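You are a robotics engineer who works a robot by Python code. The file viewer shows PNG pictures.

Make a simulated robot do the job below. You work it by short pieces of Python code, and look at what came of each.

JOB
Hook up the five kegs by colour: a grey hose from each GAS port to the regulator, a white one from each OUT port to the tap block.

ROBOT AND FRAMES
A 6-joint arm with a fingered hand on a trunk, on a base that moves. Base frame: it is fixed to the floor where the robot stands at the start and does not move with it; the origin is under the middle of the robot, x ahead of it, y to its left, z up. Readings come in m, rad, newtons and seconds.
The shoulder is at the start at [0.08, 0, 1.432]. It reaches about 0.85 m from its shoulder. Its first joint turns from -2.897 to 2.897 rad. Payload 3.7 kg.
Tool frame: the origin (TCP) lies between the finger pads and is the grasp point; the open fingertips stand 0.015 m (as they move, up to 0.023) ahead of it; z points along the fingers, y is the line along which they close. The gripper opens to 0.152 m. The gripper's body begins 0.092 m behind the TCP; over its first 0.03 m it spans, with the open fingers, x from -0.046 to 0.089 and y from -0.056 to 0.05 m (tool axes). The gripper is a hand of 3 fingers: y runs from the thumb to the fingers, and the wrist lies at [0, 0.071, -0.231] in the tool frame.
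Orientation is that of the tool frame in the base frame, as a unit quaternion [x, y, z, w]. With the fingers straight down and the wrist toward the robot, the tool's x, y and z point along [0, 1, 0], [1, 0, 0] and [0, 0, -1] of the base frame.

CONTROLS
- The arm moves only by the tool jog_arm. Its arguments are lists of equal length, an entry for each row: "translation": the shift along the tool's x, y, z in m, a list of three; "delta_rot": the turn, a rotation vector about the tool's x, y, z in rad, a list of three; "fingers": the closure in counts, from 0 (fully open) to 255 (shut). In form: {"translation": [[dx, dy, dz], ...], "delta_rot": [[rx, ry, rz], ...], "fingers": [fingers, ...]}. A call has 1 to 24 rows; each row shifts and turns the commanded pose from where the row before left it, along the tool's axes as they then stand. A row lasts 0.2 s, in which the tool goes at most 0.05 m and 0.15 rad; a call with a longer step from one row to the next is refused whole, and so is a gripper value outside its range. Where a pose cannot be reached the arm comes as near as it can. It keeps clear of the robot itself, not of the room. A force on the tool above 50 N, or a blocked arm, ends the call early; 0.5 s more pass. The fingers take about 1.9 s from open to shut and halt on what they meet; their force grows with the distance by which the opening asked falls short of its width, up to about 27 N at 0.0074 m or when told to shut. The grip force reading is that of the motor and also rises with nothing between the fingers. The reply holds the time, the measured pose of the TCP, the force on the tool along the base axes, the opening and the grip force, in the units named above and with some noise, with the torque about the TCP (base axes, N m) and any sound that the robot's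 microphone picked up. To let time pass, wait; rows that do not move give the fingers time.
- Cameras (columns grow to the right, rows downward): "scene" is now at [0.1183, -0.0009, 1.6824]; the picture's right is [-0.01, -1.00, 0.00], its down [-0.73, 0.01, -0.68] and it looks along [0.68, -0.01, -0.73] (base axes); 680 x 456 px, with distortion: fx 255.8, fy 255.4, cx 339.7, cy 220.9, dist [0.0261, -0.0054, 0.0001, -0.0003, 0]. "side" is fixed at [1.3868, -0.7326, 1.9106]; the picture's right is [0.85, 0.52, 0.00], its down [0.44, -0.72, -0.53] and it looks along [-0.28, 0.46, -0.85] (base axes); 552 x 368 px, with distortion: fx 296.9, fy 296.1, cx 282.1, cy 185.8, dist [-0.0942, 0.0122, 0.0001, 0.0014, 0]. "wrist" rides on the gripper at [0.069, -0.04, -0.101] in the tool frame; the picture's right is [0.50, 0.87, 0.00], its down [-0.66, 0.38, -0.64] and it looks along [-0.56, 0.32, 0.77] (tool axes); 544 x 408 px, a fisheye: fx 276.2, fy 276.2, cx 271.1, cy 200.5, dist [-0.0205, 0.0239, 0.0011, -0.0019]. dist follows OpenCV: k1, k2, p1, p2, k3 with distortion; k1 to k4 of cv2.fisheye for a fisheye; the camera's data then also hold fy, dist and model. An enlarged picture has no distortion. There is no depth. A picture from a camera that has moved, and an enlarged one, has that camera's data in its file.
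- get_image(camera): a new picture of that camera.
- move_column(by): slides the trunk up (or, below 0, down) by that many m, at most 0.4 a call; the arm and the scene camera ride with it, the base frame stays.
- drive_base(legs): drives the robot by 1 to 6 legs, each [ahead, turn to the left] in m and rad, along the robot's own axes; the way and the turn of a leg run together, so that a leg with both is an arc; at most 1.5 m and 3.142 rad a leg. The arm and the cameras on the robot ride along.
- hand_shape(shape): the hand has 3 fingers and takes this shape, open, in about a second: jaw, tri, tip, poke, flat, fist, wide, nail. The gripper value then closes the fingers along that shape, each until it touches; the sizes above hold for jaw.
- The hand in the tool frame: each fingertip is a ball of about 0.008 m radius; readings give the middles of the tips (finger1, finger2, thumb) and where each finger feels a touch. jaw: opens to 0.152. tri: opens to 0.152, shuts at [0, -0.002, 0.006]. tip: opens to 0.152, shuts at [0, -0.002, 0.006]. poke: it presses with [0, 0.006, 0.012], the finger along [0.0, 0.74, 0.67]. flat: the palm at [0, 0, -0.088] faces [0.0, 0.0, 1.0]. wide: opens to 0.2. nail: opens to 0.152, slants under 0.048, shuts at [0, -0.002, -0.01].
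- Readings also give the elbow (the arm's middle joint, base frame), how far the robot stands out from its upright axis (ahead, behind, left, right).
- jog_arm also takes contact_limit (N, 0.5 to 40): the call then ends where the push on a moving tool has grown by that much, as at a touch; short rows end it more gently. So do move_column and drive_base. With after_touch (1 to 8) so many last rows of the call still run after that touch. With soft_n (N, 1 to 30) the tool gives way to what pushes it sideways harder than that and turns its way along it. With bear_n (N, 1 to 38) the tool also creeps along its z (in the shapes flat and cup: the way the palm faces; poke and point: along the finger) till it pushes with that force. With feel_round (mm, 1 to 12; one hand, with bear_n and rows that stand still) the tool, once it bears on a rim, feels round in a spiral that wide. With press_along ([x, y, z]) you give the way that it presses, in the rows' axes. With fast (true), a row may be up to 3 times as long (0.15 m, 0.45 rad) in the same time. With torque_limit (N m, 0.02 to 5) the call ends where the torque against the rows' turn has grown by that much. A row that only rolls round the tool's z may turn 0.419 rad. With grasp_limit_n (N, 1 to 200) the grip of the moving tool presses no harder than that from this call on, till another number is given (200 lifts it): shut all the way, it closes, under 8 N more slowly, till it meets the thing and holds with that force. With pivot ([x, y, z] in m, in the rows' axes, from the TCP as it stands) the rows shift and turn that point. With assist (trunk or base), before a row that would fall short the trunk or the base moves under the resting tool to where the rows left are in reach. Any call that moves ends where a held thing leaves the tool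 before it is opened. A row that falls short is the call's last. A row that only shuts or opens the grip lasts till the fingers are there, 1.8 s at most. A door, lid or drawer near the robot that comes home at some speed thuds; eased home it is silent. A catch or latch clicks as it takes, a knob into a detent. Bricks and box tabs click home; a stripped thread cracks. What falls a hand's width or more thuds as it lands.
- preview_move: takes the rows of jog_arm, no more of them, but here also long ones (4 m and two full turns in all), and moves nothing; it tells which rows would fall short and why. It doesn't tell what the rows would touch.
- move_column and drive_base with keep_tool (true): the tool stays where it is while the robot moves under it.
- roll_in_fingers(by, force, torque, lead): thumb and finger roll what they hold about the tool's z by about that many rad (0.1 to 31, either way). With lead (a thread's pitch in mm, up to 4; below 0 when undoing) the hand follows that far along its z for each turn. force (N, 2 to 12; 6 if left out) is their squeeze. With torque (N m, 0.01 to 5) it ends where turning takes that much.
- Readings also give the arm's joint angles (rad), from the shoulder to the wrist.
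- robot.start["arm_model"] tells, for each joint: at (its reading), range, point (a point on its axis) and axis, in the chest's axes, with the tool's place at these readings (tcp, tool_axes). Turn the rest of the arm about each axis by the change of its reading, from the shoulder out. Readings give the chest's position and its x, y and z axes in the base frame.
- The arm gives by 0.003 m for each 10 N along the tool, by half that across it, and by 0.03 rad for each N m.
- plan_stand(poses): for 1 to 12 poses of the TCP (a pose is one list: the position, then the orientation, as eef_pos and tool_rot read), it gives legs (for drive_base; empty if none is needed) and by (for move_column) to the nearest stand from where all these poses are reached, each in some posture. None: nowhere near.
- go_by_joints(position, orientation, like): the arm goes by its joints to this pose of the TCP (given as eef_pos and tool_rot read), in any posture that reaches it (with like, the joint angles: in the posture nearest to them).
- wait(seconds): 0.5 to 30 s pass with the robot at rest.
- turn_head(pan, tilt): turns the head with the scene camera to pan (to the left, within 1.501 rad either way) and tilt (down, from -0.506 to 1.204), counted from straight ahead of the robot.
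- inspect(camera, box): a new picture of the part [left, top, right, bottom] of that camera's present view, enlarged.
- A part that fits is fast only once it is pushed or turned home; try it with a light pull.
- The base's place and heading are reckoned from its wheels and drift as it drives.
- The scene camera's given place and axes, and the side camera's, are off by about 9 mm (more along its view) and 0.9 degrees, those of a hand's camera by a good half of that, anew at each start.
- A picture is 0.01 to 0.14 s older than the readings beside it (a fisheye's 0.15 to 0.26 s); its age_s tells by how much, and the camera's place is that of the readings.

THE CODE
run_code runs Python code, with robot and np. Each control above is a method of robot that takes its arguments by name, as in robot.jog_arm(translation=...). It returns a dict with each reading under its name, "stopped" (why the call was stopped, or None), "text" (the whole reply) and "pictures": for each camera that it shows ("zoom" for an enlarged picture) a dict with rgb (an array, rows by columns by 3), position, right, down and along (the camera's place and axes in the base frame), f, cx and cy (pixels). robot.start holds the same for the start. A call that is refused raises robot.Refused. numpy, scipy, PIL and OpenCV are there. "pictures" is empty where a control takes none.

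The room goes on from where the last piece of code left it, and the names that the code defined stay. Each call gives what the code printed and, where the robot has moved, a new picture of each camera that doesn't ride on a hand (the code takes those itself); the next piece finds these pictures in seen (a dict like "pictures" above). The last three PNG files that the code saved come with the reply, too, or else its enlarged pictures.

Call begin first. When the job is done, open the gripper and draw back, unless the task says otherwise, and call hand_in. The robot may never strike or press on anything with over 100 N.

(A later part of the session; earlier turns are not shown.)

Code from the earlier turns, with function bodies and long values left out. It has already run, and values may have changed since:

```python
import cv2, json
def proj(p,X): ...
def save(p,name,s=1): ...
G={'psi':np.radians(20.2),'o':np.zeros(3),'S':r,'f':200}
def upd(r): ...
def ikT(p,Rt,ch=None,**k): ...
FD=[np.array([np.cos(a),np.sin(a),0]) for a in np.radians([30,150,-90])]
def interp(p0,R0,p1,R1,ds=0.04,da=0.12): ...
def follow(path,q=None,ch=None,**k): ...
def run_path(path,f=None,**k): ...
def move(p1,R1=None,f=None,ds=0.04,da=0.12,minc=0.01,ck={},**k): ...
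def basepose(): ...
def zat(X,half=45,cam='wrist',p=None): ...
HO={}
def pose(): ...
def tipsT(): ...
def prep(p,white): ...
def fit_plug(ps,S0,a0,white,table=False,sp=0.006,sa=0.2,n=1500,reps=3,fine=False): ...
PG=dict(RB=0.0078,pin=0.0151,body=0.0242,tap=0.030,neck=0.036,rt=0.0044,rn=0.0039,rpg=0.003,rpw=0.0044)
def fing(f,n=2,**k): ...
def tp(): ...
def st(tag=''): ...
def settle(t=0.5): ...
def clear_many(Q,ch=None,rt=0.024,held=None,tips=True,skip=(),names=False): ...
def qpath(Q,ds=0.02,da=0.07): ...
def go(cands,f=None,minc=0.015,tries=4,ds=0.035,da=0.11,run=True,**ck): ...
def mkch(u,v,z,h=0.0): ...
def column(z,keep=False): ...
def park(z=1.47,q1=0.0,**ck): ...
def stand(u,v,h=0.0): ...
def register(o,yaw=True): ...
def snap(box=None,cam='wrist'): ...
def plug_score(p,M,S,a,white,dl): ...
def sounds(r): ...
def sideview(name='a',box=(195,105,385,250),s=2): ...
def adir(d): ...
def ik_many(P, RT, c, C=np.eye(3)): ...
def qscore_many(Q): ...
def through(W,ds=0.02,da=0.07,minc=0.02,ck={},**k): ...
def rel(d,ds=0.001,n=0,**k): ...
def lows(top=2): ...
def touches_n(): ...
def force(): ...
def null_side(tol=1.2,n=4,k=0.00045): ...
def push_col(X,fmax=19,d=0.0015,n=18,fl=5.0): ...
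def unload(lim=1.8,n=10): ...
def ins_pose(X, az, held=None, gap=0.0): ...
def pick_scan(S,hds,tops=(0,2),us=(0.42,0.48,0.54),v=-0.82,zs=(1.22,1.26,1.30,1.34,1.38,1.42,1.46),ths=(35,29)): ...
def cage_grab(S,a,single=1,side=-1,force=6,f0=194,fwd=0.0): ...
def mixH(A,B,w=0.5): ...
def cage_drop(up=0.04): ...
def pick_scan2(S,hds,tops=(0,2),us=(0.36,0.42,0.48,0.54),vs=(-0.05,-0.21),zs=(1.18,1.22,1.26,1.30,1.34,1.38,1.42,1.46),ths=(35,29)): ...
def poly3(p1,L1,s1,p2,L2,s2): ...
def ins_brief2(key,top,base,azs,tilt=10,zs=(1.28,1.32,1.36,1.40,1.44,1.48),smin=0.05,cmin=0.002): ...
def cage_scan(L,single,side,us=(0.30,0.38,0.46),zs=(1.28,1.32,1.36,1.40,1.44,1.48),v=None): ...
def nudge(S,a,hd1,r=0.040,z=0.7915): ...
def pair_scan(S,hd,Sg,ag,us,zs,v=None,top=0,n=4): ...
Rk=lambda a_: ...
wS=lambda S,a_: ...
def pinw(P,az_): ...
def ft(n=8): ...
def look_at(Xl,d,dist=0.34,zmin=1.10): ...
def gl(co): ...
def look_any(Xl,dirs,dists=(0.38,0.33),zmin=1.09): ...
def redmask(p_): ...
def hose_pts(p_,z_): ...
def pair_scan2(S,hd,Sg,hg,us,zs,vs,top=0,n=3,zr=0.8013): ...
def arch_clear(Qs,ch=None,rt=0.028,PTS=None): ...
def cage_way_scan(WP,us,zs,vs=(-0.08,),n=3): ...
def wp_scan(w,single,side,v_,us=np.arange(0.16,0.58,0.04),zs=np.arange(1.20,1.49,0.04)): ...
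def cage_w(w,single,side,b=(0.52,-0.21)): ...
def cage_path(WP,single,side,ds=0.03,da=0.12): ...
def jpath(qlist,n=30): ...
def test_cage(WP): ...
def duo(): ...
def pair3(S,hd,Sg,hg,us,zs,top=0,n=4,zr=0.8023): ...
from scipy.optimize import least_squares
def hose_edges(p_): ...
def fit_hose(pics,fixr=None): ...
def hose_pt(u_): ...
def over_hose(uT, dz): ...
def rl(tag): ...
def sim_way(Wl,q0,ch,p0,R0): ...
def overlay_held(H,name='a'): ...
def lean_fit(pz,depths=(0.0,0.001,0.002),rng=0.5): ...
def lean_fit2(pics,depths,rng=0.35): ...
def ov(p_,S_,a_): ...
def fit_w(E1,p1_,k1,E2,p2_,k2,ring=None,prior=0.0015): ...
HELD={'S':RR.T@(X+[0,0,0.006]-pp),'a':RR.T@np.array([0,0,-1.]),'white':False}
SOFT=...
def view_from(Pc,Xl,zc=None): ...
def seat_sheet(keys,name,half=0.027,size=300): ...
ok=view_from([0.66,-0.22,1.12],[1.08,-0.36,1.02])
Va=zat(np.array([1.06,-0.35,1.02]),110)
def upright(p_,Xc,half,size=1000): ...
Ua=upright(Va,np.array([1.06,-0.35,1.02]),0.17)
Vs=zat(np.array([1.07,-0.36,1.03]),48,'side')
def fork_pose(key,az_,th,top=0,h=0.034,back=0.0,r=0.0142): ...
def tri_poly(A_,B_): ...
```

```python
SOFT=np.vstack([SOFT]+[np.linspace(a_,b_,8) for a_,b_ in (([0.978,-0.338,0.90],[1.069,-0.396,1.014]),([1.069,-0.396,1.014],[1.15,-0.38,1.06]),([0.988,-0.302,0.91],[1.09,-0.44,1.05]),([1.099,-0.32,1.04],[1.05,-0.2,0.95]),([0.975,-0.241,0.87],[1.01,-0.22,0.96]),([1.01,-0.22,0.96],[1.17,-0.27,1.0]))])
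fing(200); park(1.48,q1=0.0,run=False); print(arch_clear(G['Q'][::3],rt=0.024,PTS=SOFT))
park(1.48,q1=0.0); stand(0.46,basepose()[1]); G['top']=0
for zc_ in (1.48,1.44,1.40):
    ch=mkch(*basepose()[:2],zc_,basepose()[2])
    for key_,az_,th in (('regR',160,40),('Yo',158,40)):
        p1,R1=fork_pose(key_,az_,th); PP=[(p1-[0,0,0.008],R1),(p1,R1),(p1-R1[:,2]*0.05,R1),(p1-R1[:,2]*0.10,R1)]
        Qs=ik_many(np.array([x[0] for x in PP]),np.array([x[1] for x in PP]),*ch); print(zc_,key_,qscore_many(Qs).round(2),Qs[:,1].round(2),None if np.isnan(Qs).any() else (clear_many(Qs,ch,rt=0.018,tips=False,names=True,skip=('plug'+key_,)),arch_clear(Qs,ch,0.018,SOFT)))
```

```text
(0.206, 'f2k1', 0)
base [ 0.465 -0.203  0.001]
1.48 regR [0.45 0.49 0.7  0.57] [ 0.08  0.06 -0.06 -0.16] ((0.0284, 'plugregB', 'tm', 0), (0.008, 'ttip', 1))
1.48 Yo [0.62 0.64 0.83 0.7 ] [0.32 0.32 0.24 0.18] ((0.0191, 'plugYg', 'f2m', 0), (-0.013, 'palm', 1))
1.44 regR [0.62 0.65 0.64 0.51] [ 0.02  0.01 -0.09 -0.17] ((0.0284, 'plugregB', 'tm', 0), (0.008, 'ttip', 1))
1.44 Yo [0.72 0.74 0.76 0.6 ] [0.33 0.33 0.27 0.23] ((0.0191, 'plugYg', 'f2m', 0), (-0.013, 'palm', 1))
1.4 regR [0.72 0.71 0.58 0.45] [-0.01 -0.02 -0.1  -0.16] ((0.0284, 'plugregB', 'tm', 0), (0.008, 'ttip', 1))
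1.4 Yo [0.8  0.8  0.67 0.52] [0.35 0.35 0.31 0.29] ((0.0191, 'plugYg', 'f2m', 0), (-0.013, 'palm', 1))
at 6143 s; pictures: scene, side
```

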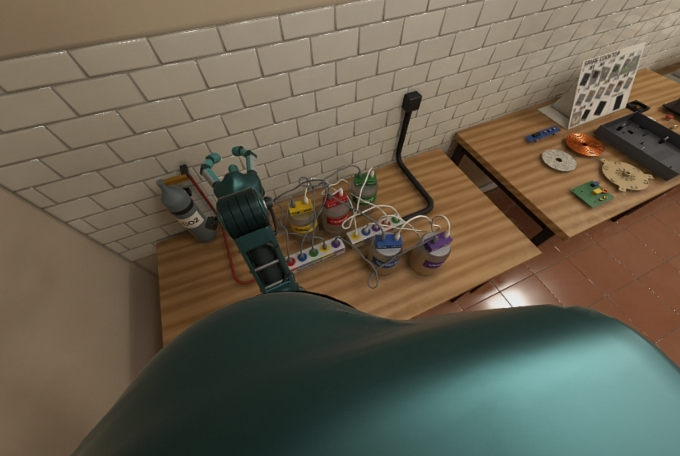

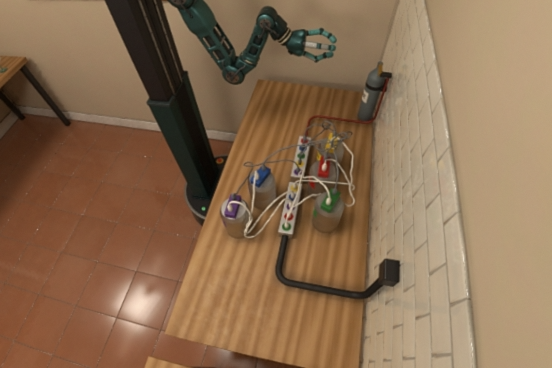

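```python
SOFT=np.vstack([np.linspace(a_,b_,8) for a_,b_ in (([0.978,-0.338,0.90],[1.069,-0.396,1.014]),([1.069,-0.396,1.014],[1.15,-0.38,1.06]),([0.988,-0.302,0.91],[1.09,-0.44,1.05]),([1.09,-0.44,1.07],[0.95,-0.50,1.08]),([0.95,-0.50,1.08],[0.852,-0.54,1.02]),([1.099,-0.32,1.04],[1.05,-0.2,0.95]),([1.099,-0.32,1.04],[1.06,-0.297,1.035]),([0.975,-0.241,0.87],[1.01,-0.22,0.96]),([1.01,-0.22,0.96],[1.17,-0.27,1.0]),([0.973,-0.425,0.87],[0.9,-0.44,0.93]),([0.9,-0.44,0.93],[0.72,-0.46,0.88]))])
column(1.44); fing(218)
p1,R1=fork_pose('regR',160,40,h=0.036); ph=p1-R1[:,2]*0.08
pvia=ph+[-0.06,0.04,0.10]
qv=[q_ for q_ in ikT(pvia,R1) if q_[4]<0]; Qp=go(qv,rt=0.02,run=False); ac=arch_clear(Qp[::3],rt=0.02,PTS=SOFT); print(ac,qv[0].round(2))
if ac[0]>0.02:
    run_path(qpath(Qp,0.035,0.11)); move(ph,R1,ds=0.015,ck={'rt':0.02}); settle(); st()
    def locate(key_,white,h0):
        pics=[zat(HO[key_]+[0,0,0.02],40),zat(HO[key_]+[0,0,0.02],20,'side')]
        S_,a_,s_=fit_plug(pics[:1],HO[key_]+[0,0,h0],np.array([0,0,-1.]),white,sp=0.004,sa=0.01); print(key_,((S_-HO[key_])*1000).round(1),a_.round(3),s_); return pics,S_,a_
    w0=snap(); save(w0,'b',2); zz=zat(HO['regR']+[0,0,0.02],45); save(ov(zz,HO['regR']+[0,0,0.002],np.array([0,0,-1.])),'a')
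```

```text
(0.143, 'ttip', 103) [-0.68 -0.2   2.21 -1.25 -1.83 -1.31]
 z 0.9268 tipz [0.9093 0.9295 0.9281] r [0.0201 0.0196 0.0194] tz [0.0059 0.0051 0.0062] [False, False, False] chord None 0.0232 0.1 [-0.4, -0.2, -0.1]
at 6152 s; pictures: scene, side, b.png, a.png
```

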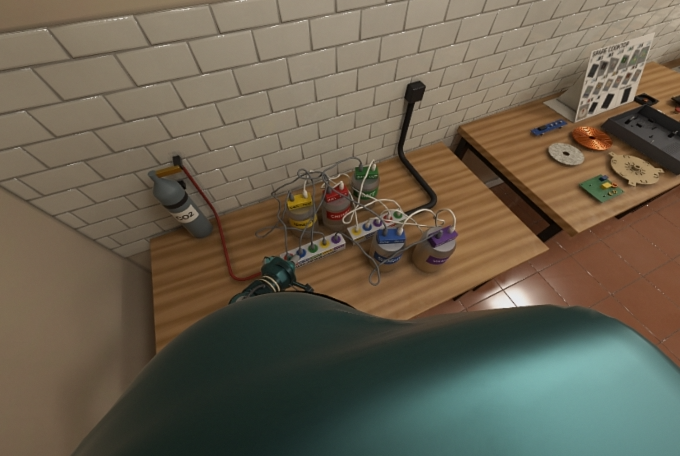

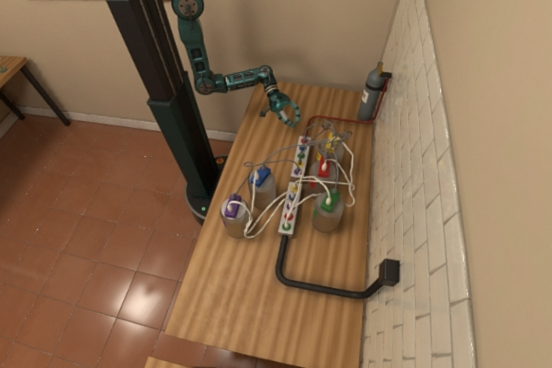

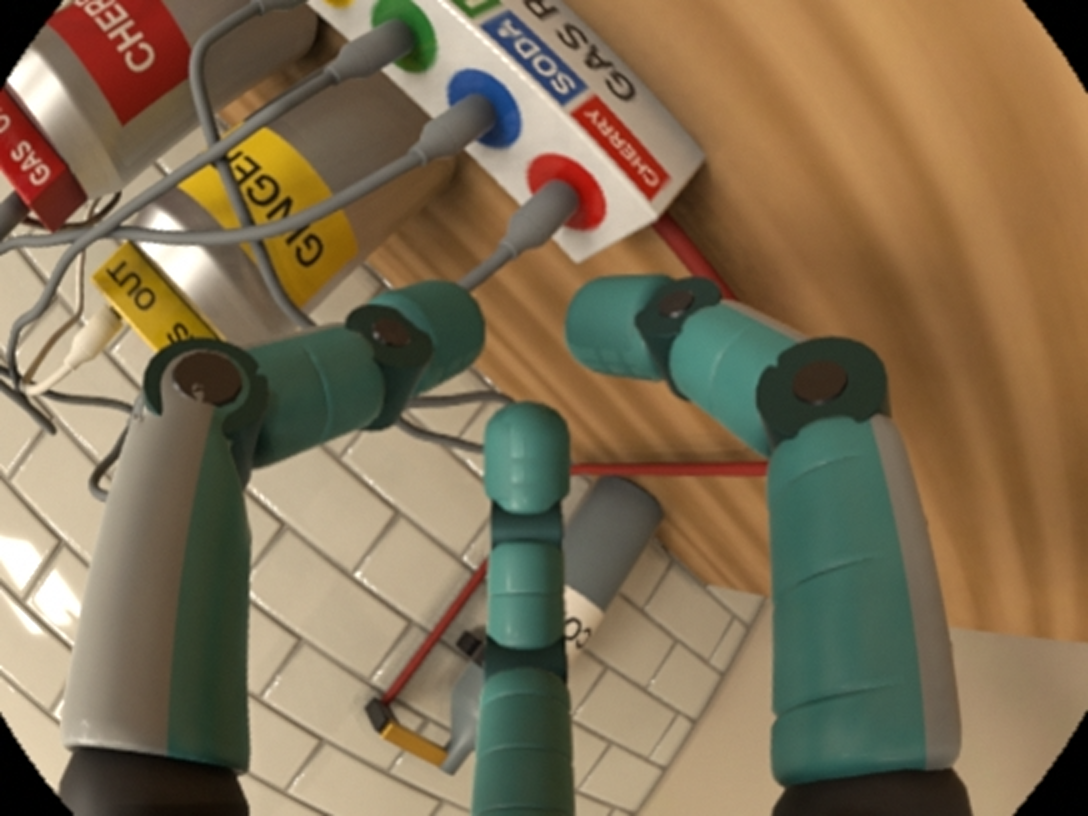

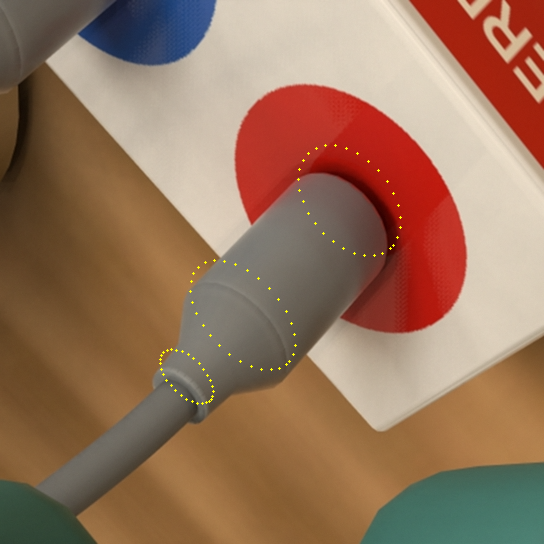

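```python
def disc_centre(key_,p_=None):
    z_=zat(HO[key_],42,p=p_); Xk=HO[key_]; g_=np.arange(-0.032,0.032,0.00015); Pq=np.stack([Xk[0]+g_[:,None]+0*g_[None,:],Xk[1]+g_[None,:]+0*g_[:,None],np.full((len(g_),len(g_)),Xk[2])],-1)
    uv=proj(z_,Pq.reshape(-1,3)).reshape(len(g_),len(g_),2).astype(np.float32); im=cv2.remap(z_['rgb'],uv[...,0],uv[...,1],cv2.INTER_LINEAR); hsv=cv2.cvtColor(im,cv2.COLOR_RGB2HSV)
    m_=(hsv[...,1]>125).astype(np.uint8); wh=((hsv[...,1]<60)&(hsv[...,2]>165)).astype(np.uint8); e_=(m_>0)&(cv2.dilate(wh,np.ones((7,7),np.uint8))>0)&(cv2.erode(m_,np.ones((3,3),np.uint8))==0)
    E=Pq[e_][:,:2]-Xk[:2]; cs=np.stack(np.meshgrid(np.arange(-0.01,0.01,0.0004),np.arange(-0.01,0.01,0.0004)),-1).reshape(-1,2); sc=[(np.abs(np.linalg.norm(E-c_,axis=1)-0.0177)<0.0005).sum() for c_ in cs]; c_=cs[int(np.argmax(sc))]
    E=E[np.abs(np.linalg.norm(E-c_,axis=1)-0.0177)<0.001]; s_=least_squares(lambda x:(np.linalg.norm(E-x[:2],axis=1)-x[2])*1000,[*c_,0.0177]); print(key_,(s_.x*1000).round(1),len(E)); return Xk+[*s_.x[:2],0]
w0=snap(); o={k:disc_centre(k,w0) for k in ('regR','regB','regG')}
register({'regR':o['regR']},yaw=False)
zz=zat(HO['regR']+[0,0,0.02],45); save(ov(zz,HO['regR']+[0,0,0.002],np.array([0,0,-1.])),'a')
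```

```text
regR [ 4.4  1.1 18. ] 692
regB [ 3.7  1.  17.8] 580
regG [ 2.8  1.2 17.7] 537
registered 1 shift [4.4 1.1] yaw 0.0 res 0.0
at 6152 s; pictures: a.png
```

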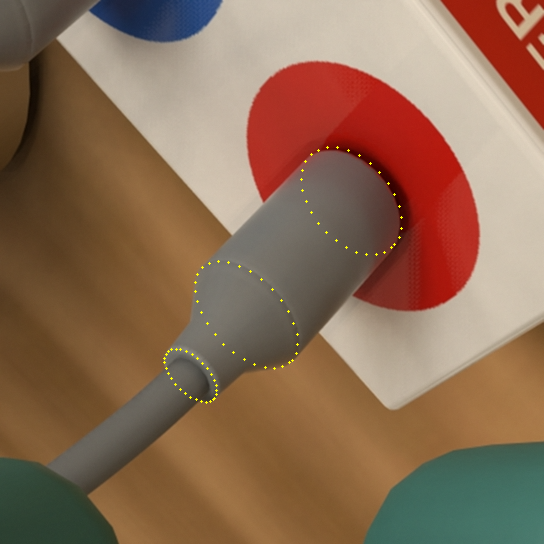

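```python
def fork_in(key_,az_,th,h=0.036):
    p1,R1=fork_pose(key_,az_,th,h=h)
    r=through([(p1-R1[:,2]*0.03,R1),(p1,R1)],ds=0.005,minc=-1,ck={'rt':0.02,'tips':False},contact_limit=2.5); settle()
    if r['stopped']: st('STOP'); return False
    for i in range(2):
        e=(HO[key_]+[0,0,h])-tipsT()[lows(0)].mean(0); e-=adir(az_)*(e@adir(az_))*0   # middle of the two tips on the plug's axis
        e+=-adir(az_)*0.5*(np.hypot(*np.array(G['S']['fingertips'])[1:,:2].T).mean()-0.0142)*np.cos(np.radians(th))
        if np.abs(e).max()<0.0009: break
        rel(e,0.002,n=2)
    st('straddled'); print(((tipsT()-HO[key_])*1000).round(1).tolist()); return True
def fork_push(key_,fmax=8,fl=2.5,n=12):
    log=[]
    for i in range(n):
        r=upd(robot.move_column(by=-0.0015)); s=sounds(r); F,r2=force(); s=s+sounds(r2); zt=(tipsT()[lows(0),2].mean()-HO[key_][2])*1000
        log.append((round(float(zt),1),F.round(1).tolist(),''.join('x' if t is not None else '-' for t in tp()))+tuple(s))
        if np.hypot(F[0],F[1])>1.5 and F[2]<fmax: F,_=null_side(1.5,1)
        if F[2]>fmax or np.hypot(F[0],F[1])>fl or zt<23 or r['stopped']: break
    print(log)
ok=fork_in('regR',160,40)
if ok:
    fing(236,3); st('236'); print(((tipsT()-HO['regR'])*1000).round(1).tolist()); A=snap([185,105,345,265])
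    fork_push('regR'); B=snap([185,105,345,265]); save(np.hstack([A['rgb'],B['rgb']]),'a')
```

```text
straddled z 0.8649 tipz [0.8475 0.8677 0.8663] r [0.0201 0.0196 0.0194] tz [0.0059 0.0051 0.0062] [False, False, False] chord None 0.0232 0.0 [0.2, 0.6, 0.6]
[[-19.3, 7.8, 17.1], [7.7, 15.6, 37.3], [-3.9, -16.1, 35.8]]
236 z 0.8651 tipz [0.8602 0.866  0.8662] r [0.0049 0.0108 0.009 ] tz [0.0022 0.0039 0.0026] [False, True, True] chord 10.5 0.0129 7.5 [-3.1, 0.4, 2.6]
[[-11.8, 5.8, 29.8], [0.0, 10.7, 35.6], [-7.4, -4.2, 35.8]]
[(34.0, [-4.2, -0.2, 4.1], '-xx'), (32.4, [-2.4, -0.0, 3.4], '-xx'), (31.9, [-1.8, 0.3, 4.7], '-xx'), (29.3, [-1.9, -0.4, 4.6], '-xx'), (28.7, [-1.7, 0.8, 5.0], '-xx'), (26.8, [-1.5, -0.0, 3.9], '-xx'), (24.2, [-1.9, 0.3, 2.8], '-xx'), (21.7, [-1.9, 0.7, 1.4], '-xx')]
at 6179 s; pictures: scene, side, a.png
```

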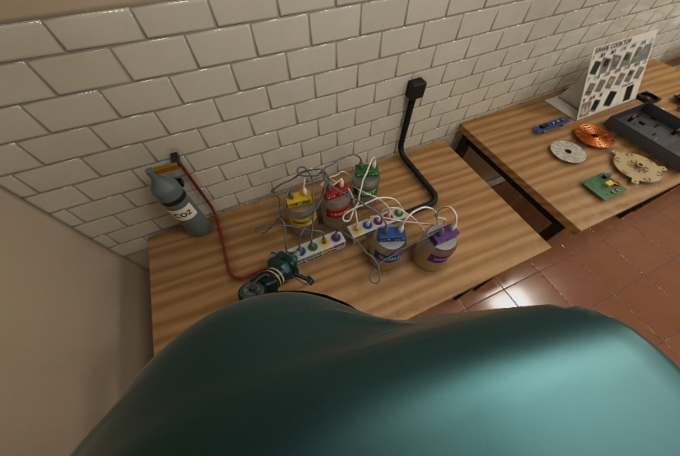

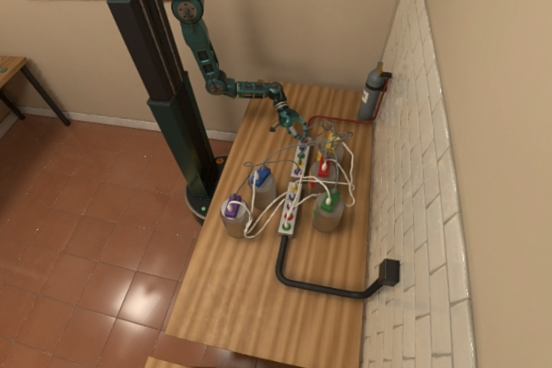

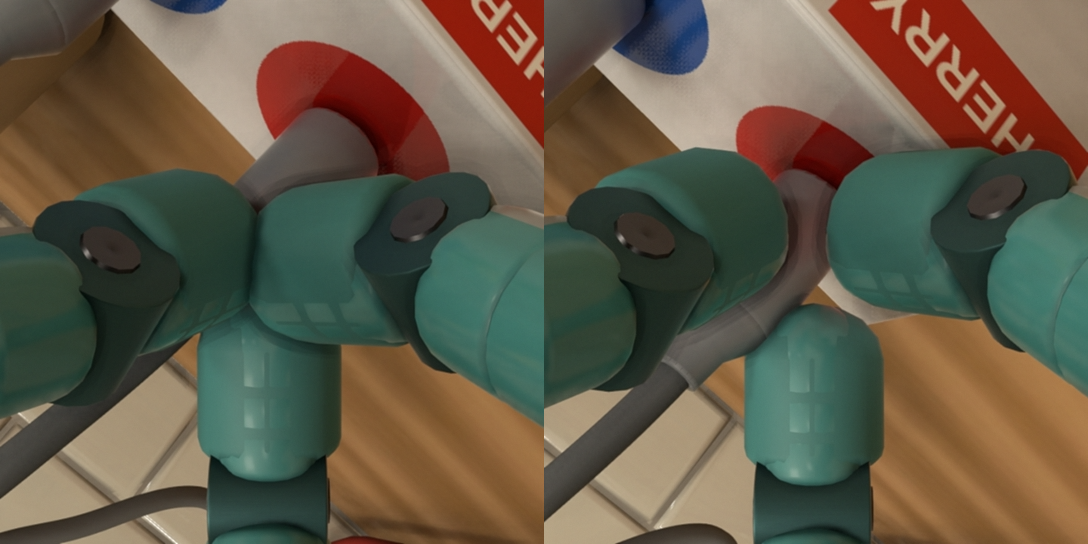

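```python
st(); print(((tipsT()-HO['regR'])*1000).round(1).tolist())
zz=snap([215,115,335,235]); dc=disc_centre('regR')
save(np.hstack([ov(zz,dc+[0,0,0.002],np.array([0,0,-1.])),ov(zz,dc+[0,0,0.0],np.array([0,0,-1.]))]),'a')
```

```text
z 0.8529 tipz [0.84   0.8529 0.8515] r [0.0118 0.0157 0.0127] tz [0.0069 0.0062 0.007 ] [False, True, True] chord 12.9 0.0094 0.7 [-0.6, -0.5, 2.0]
[[-20.5, 7.2, 9.6], [-2.5, 14.6, 22.5], [-11.4, -8.6, 21.1]]
regR [-0.5 -0.3 17.7] 136
at 6179 s; pictures: a.png
```

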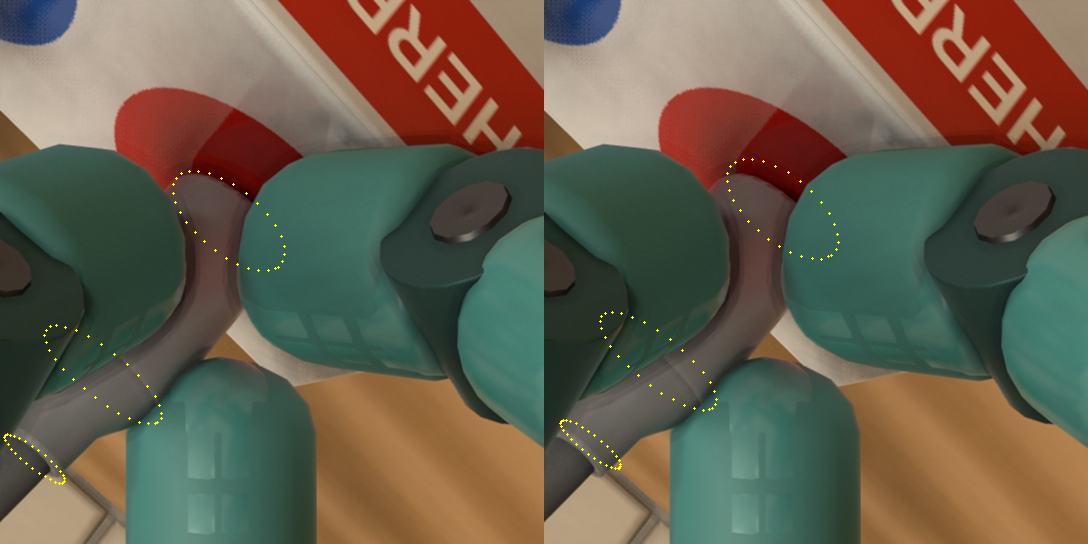

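```python
def grip_pose(key_,az_,th,gap0,hs=0.0165,top=0):
    th=np.radians(th); a_=np.array([0,0,1.])*np.cos(th)+FD[top]*np.sin(th); H={'S':np.array([0,0,0.0055])+a_*hs,'a':a_,'white':key_[-1]=='o' or key_[:3]=='tap','top':top}
    return ins_pose(HO[key_],np.radians(az_),H,gap=gap0-PG['pin'])
def grip_push(key_,gap0,white,fmax=13):
    global HELD
    X_=HO[key_]; fing(255,4,grasp_limit_n=7); st('7N'); F,s=null_side(1.0); fing(255,3,grasp_limit_n=200); st('shut')
    pp,RR=pose(); HELD={'S':RR.T@(X_+[0,0,gap0]-pp),'a':RR.T@np.array([0,0,-1.]),'white':white}; print(((tipsT()-X_)*1000).round(1).tolist())
    if touches_n()==3: push_col(X_,fmax=fmax,fl=3.5,n=12); unload(1.8,9)
X=HO['regR']; fing(208,2)
p1,R1=grip_pose('regR',160,14,0.002); p0,R0=pose(); path=interp(p0,R0,p0+[0,0,0.006],R0,0.002,0.04)+interp(p0+[0,0,0.006],R0,p1,R1,0.002,0.04)
qs,wv=follow(path,tips=False,rt=0.022,skip=('plugregR',)); print(len(path),wv,None if qs is None else (qs[-1].round(2),arch_clear(qs[-1:],None,0.022,SOFT)))
if qs is not None and wv[0]>0.004:
    r=run_path(path+[(p1,R1)]*2,contact_limit=3); st('moved'); print(((tipsT()-X)*1000).round(1).tolist())
    zz=snap([185,105,345,265]); save(ov(zz,X+[0,0,0.002],np.array([0,0,-1.])),'a'); save(zat(X+[0,0,0.03],30,'side'),'b')
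```

```text
15 (0.015, 'plugregB', 'tm', 14) (array([-0.13,  0.23,  1.34, -0.83, -1.39, -1.45]), (0.006, 'tk1', 0))
STOPPED stopped in row 7: the force on the tool changed by as much as was asked; the commanded pose now lies on the row's line, as far along as the tool got
moved z 0.8591 tipz [0.8399 0.8595 0.8608] r [0.0257 0.0223 0.022 ] tz [0.0059 0.0067 0.0056] [True, False, False] chord None 0.0268 0.1 [0.1, -0.1, 1.6]
[[-31.0, 9.8, 9.4], [4.2, 17.6, 29.1], [-9.0, -18.7, 30.4]]
at 6182 s; pictures: scene, side, a.png, b.png
```

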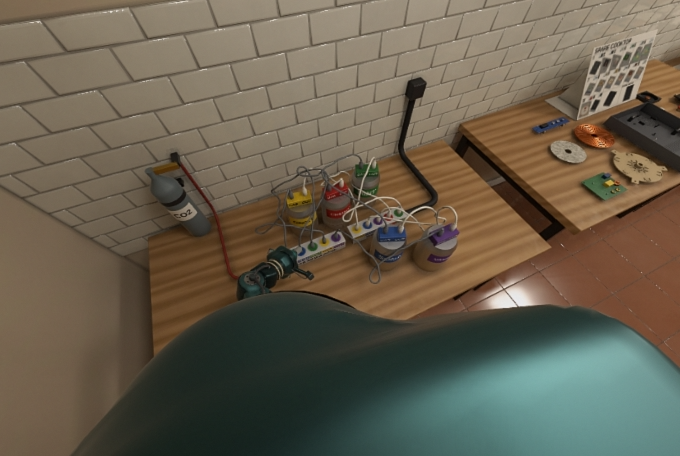

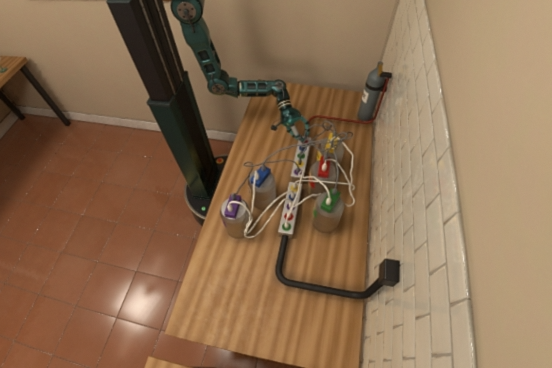

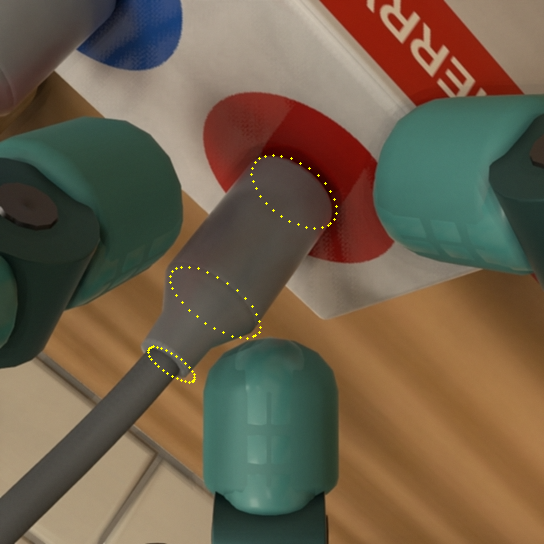

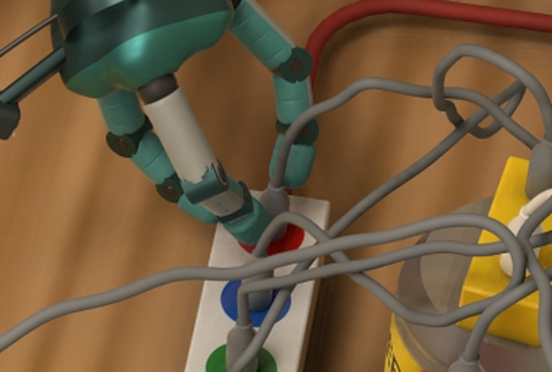

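```python
rel([0,0,0.012],0.003,contact_limit=3); p0,R0=pose()
path=interp(p0,R0,p1+[0,0,0.012],R1,0.002,0.04)+interp(p1+[0,0,0.012],R1,p1,R1,0.002,0.04)
r=run_path(path+[(p1,R1)]*2,contact_limit=3); st('moved'); print(((tipsT()-X)*1000).round(1).tolist())
zz=snap([185,105,345,265]); save(ov(zz,X+[0,0,0.002],np.array([0,0,-1.])),'a'); save(zat(X+[0,0,0.03],30,'side'),'b')
```

```text
moved z 0.8548 tipz [0.8439 0.8507 0.8521] r [0.0223 0.0223 0.022 ] tz [0.0057 0.0067 0.0056] [False, False, False] chord None 0.027 0.1 [0.2, 0.9, 0.7]
[[-20.4, 6.6, 13.5], [16.8, 15.3, 20.3], [4.1, -21.3, 21.7]]
at 6187 s; pictures: scene, side, a.png, b.png
```

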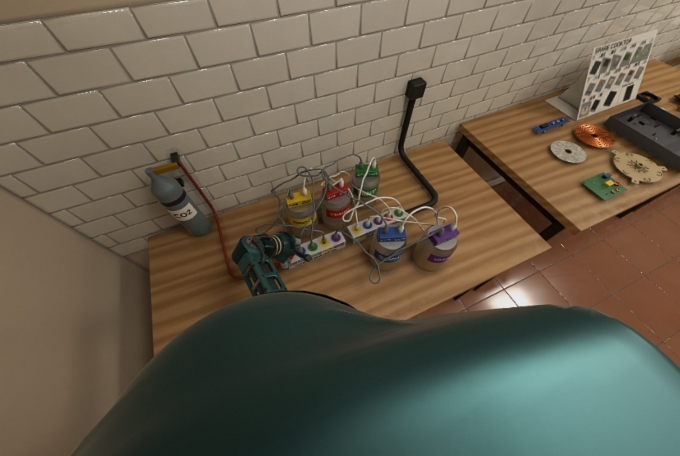

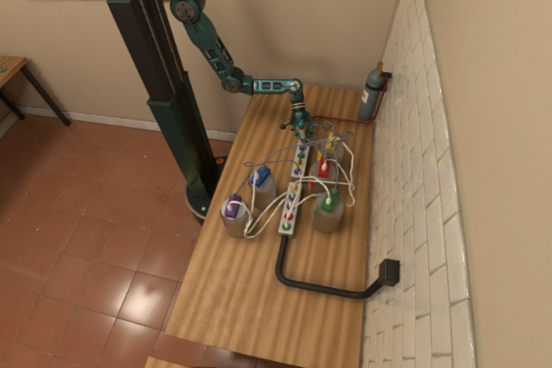

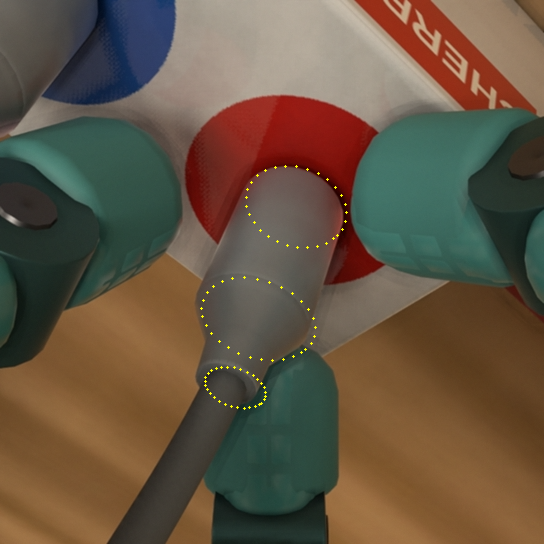

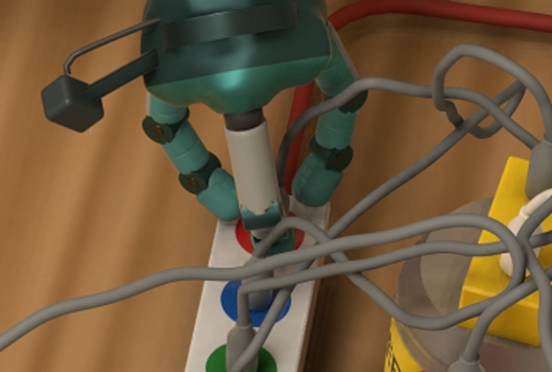

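```python
grip_push('regR',0.002,False)
fing(224); fing(210); st('open')
zz=snap([185,105,345,265]); dc=disc_centre('regR')
save(np.hstack([ov(zz,dc+[0,0,0.002],np.array([0,0,-1.])),ov(zz,dc+[0,0,0.0],np.array([0,0,-1.]))]),'a')
```

```text
7N z 0.8542 tipz [0.8447 0.8491 0.8488] r [0.0146 0.0138 0.013 ] tz [0.0062 0.007  0.0072] [True, True, True] chord 13.8 0.0101 4.6 [0.1, -0.2, -0.3]
shut z 0.8537 tipz [0.8454 0.85   0.8488] r [0.0139 0.0136 0.0114] tz [0.0052 0.0055 0.0065] [True, True, True] chord 12.3 0.0095 19.2 [-0.6, 2.1, -0.2]
[[-12.2, 4.2, 15.0], [10.8, 8.5, 19.6], [2.7, -11.5, 18.4]]
[(-13.4, -0.1, 0.9), (-13.6, 2.6, 0.1), (-15.2, 4.8, 0.2), (-15.2, 8.5, 1.1), (-14.8, 9.6, 1.2), (-16.0, 10.0, 1.4), (-16.3, 12.5, 1.7), (-16.1, 15.6, 1.2)]
unload [15.1, 11.7, 9.8, 5.8, 4.0, 2.4, 0.1]
open z 0.8515 tipz [0.8405 0.8482 0.848 ] r [0.022  0.022  0.0226] tz [0.0059 0.006  0.0065] [False, False, False] chord None 0.0265 0.1 [-1.0, 1.0, -0.3]
regR [ 0.4  0.4 18.2] 148
at 6214 s; pictures: scene, side, a.png
```

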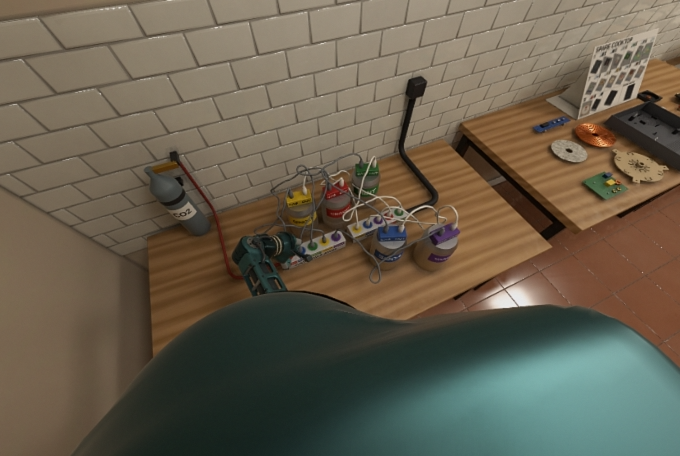

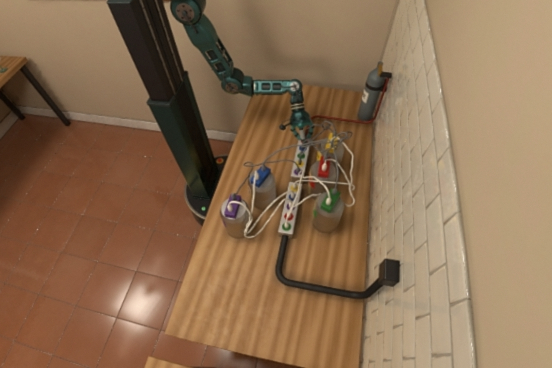

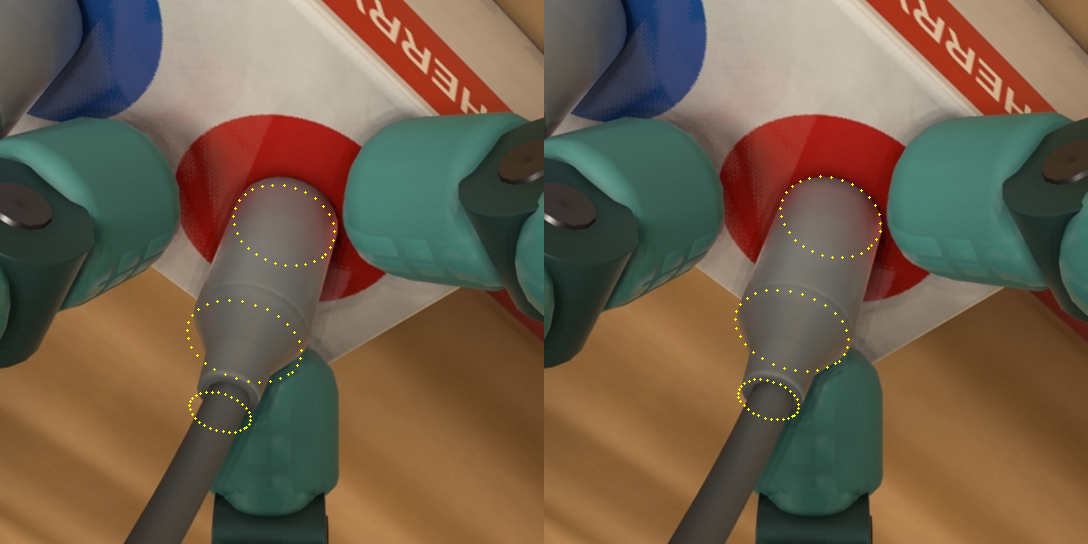

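```python
rel([0,0,0.014],0.003,contact_limit=3)
r=rel(adir(160)*0.05+[0,0,0.03],0.005,contact_limit=2.5); r=rel(adir(170)*0.05+[0,0,0.05],0.01,contact_limit=2.5); st('out')
for az_ in (150,165,180):
  for th in (14,20):
    p1,R1=grip_pose('Yo',az_,th,0.0025); PP=[(p1,R1),(p1+[0,0,0.012],R1),(p1+[0,0,0.02]+adir(az_)*0.04,R1),(p1+[0,0,0.04]+adir(az_)*0.10,R1)]
    for zc_ in (1.48,1.44,1.40):
        ch=mkch(*basepose()[:2],zc_,basepose()[2]); Qs=ik_many(np.array([x[0] for x in PP]),np.array([x[1] for x in PP]),*ch)
        if not np.isnan(Qs).any(): print(az_,th,zc_,qscore_many(Qs).min().round(2),clear_many(Qs,ch,rt=0.022,tips=False,names=True,skip=('plugYo',)),arch_clear(Qs,ch,0.022,SOFT))
sideview('b',(260,100,380,200),2)
```

```text
out z 0.9446 tipz [0.9336 0.9413 0.9408] r [0.022  0.022  0.0221] tz [0.0059 0.006  0.0067] [False, False, False] chord None 0.0256 0.0 [-0.8, -0.1, 0.5]
150 14 1.48 0.3 (0.0305, 'plugYg', 'f2m', 0) (-0.001, 'f2k2', 2)
150 14 1.44 0.24 (0.0305, 'plugYg', 'f2m', 0) (-0.001, 'f2k2', 2)
150 14 1.4 0.15 (0.0305, 'plugYg', 'f2m', 0) (-0.001, 'f2k2', 2)
150 20 1.48 0.39 (0.0282, 'plugYg', 'f2m', 0) (-0.001, 'f2k2', 2)
150 20 1.44 0.3 (0.0282, 'plugYg', 'f2m', 0) (-0.001, 'f2k2', 2)
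150 20 1.4 0.22 (0.0282, 'plugYg', 'f2m', 0) (-0.001, 'f2k2', 2)
165 14 1.48 0.42 (0.0231, 'plugYg', 'f2m', 0) (0.003, 'tk2', 1)
165 14 1.44 0.41 (0.0231, 'plugYg', 'f2m', 0) (0.003, 'tk2', 1)
165 14 1.4 0.3 (0.0231, 'plugYg', 'f2m', 0) (0.003, 'tk2', 1)
165 20 1.48 0.5 (0.0216, 'plugYg', 'f2m', 0) (0.003, 'tk2', 0)
165 20 1.44 0.49 (0.0216, 'plugYg', 'f2m', 0) (0.003, 'tk2', 0)
165 20 1.4 0.38 (0.0216, 'plugYg', 'f2m', 0) (0.003, 'tk2', 0)
180 14 1.48 0.46 (0.0175, 'plugYg', 'f2m', 0) (0.003, 'tk2', 1)
180 14 1.44 0.42 (0.0175, 'plugYg', 'f2m', 0) (0.003, 'tk2', 1)
180 14 1.4 0.38 (0.0175, 'plugYg', 'f2m', 0) (0.003, 'tk2', 1)
180 20 1.48 0.49 (0.0174, 'plugYg', 'f2m', 0) (-0.0, 'f2m', 0)
180 20 1.44 0.45 (0.0174, 'plugYg', 'f2m', 0) (-0.0, 'f2m', 0)
180 20 1.4 0.42 (0.0174, 'plugYg', 'f2m', 0) (-0.0, 'f2m', 0)
at 6222 s; pictures: scene, side, b.png
```

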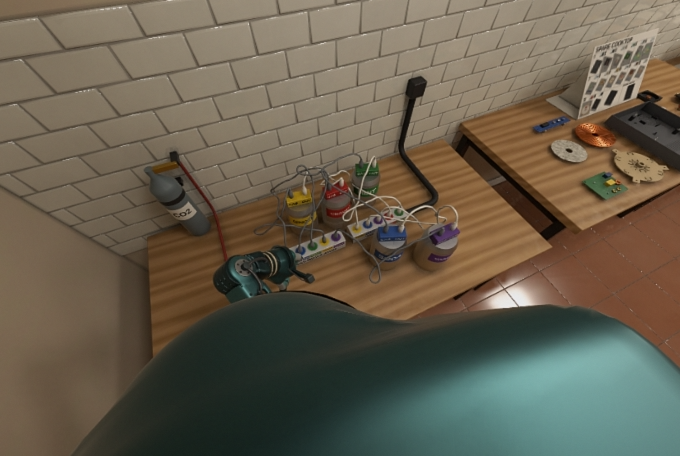

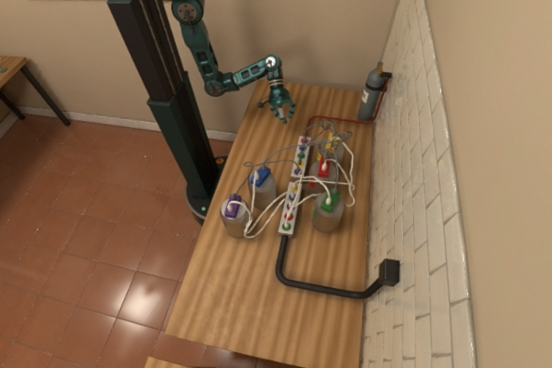

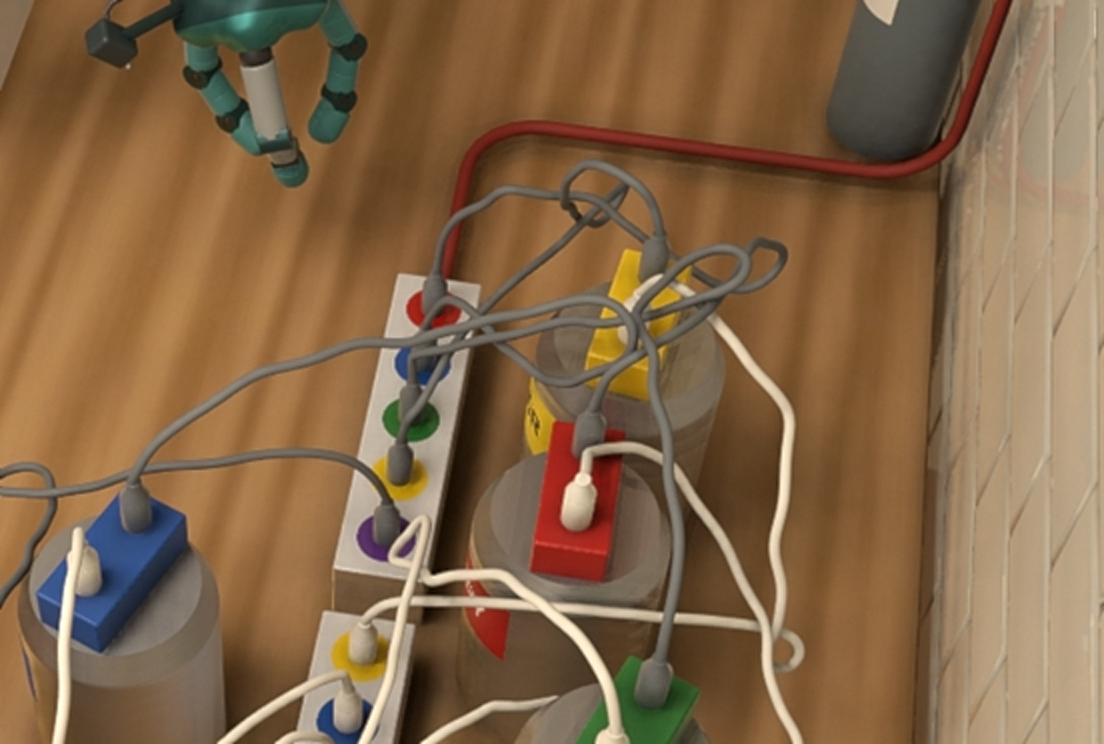

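```python
column(1.48); az=160; X=HO['Yo']; fing(212)
p1,R1=grip_pose('Yo',az,18,0.0025); pa=p1+[0,0,0.045]+adir(az)*0.10
p0,R0=pose(); Wl=[(np.array([p0[0],p0[1],1.04]),R0),(pa+[-0.04,0.015,0.01],R1),(pa,R1)]
path=[]; pp,RR=p0,R0
for a_,b_ in Wl: path+=interp(pp,RR,a_,b_,0.012,0.06); pp,RR=a_,b_
qs,wv=follow(path,rt=0.022); print(wv,None if qs is None else (arch_clear(qs,None,0.022,SOFT),np.array(qs)[:,1].min()))
if qs is not None and wv[0]>0.015:
    run_path(path); settle(); st()
    zz=zat(X+[0,0,0.02],45); S_,a_,s_=fit_plug([zz],X+[0,0,0.0025],np.array([0,0,-1.]),True,sp=0.002,sa=0.01); print((S_-X)*1000,a_,s_)
    save(ov(zz,X+[0,0,0.0025],np.array([0,0,-1.])),'a',2); save(snap(),'b',2)
```

```text
(0.0722, 'plugYg', 'f2tip', 19) ((0.038, 'f2tip', 19), np.float64(-0.0020395880943533274))
 z 1.0435 tipz [1.0311 1.041  1.0413] r [0.022  0.022  0.0218] tz [0.0059 0.006  0.0061] [False, False, False] chord None 0.0246 0.1 [0.7, 0.0, -0.6]
[-6.8531623 -3.580926   0.919221 ] [-0.03931751  0.03834488 -0.99849076] 0.382
at 6229 s; pictures: scene, side, a.png, b.png
```

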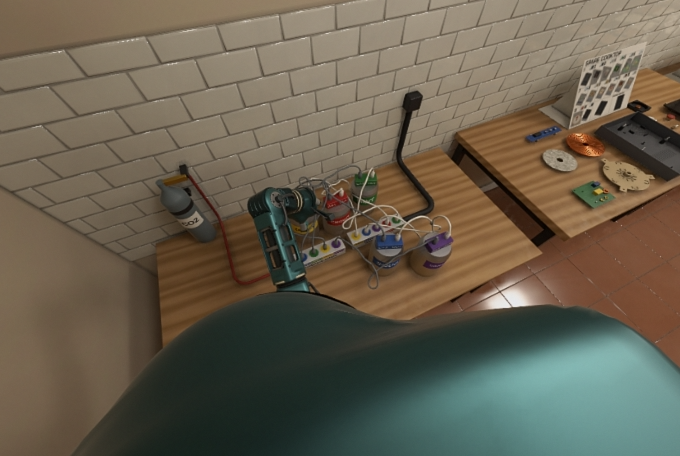

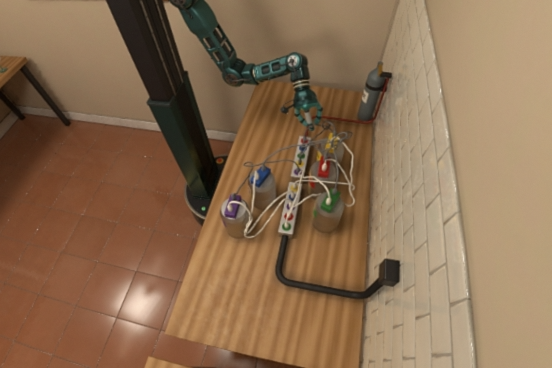

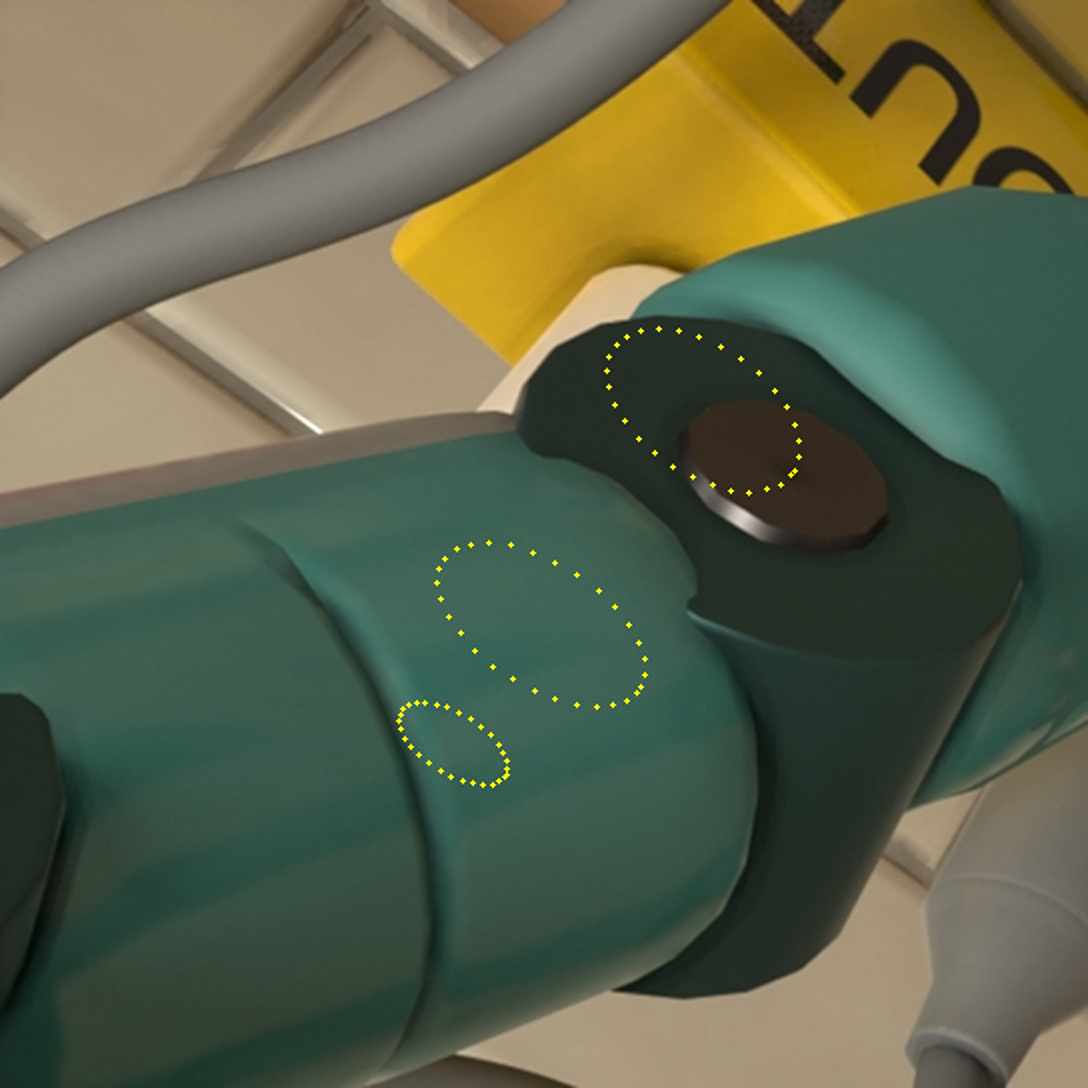

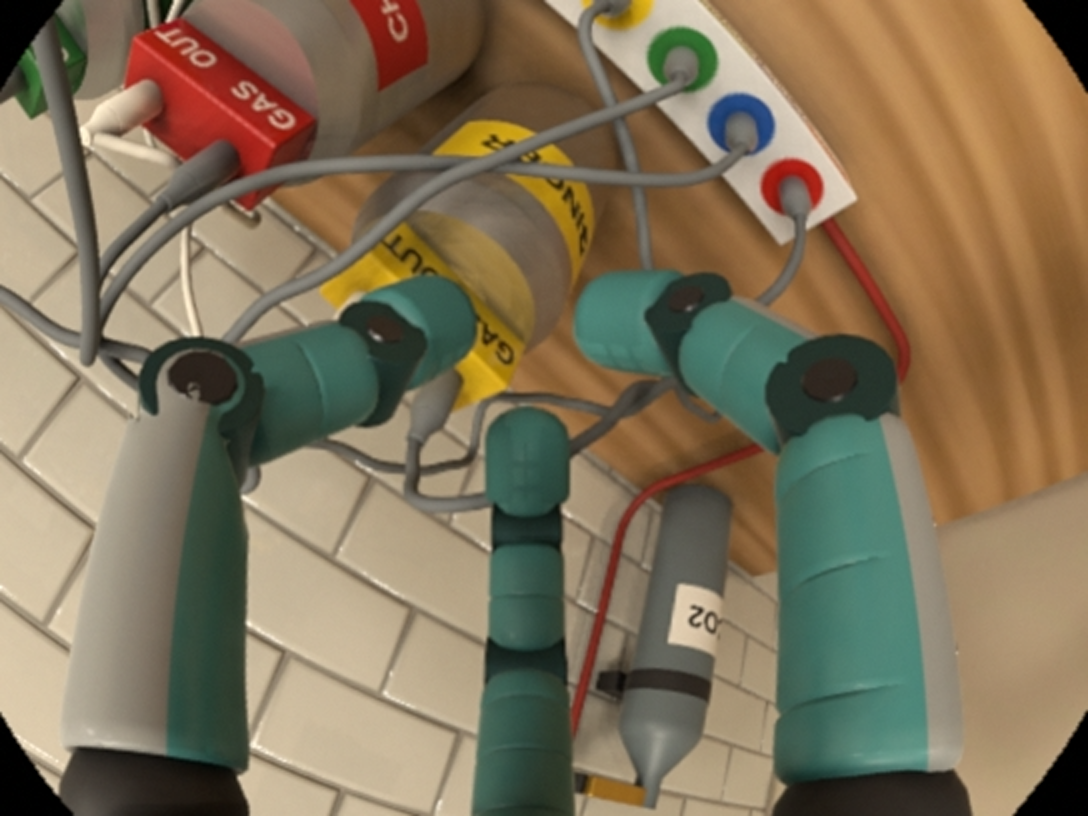

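```python
fing(110); settle()
def upright_fit(key_,white,h,cams=('wrist',)):
    G['buried']=True; Xk=HO[key_]; pics=[zat(Xk+[0,0,0.02],45 if c=='wrist' else 20,c) for c in cams]; Ms=[prep(p_,white) for p_ in pics]; c0=np.zeros(2)
    for span,n_,dl in ((0.012,41,0.001),(0.0012,13,0.0003)):
        g_=np.linspace(-span,span,n_); T_=np.array([(c0[0]+a_,c0[1]+b_,h) for a_ in g_ for b_ in g_]); A_=np.tile([0,0,-1.],(len(T_),1))
        sc=sum(plug_score(p_,M_,Xk+T_,A_,white,max(dl,1.1*np.linalg.norm(Xk-p_['position'])/p_['f'])) for p_,M_ in zip(pics,Ms)); i=int(np.argmax(sc)); c0=T_[i,:2]
    G['buried']=False; print(key_,(c0*1000).round(1),round(float(sc[i]),3)); return Xk+[*c0,0],ov(pics[0],Xk+[*c0,h],np.array([0,0,-1.]))
res_={}; ims=[]
for k,wh,h_ in (('Yo',True,0.0025),('Yg',False,0.0007),('Rg',False,0.0005)):
    res_[k],im=upright_fit(k,wh,h_); ims.append(cv2.resize(im,(500,500)))
save(np.hstack(ims),'a')
w0=snap(); o={k:disc_centre(k,w0) for k in ('regR','regB','regG')}
```

```text
Yo [-4.4 -4.4] 0.553
Yg [ 0.6 -3.8] 0.65
Rg [-5.4 -1.4] 0.665
regR [-0.  -0.6 17.9] 734
regB [-0.9 -0.4 17.7] 711
regG [-1.9 -0.1 17.6] 658
at 6231 s; pictures: scene, side, a.png
```

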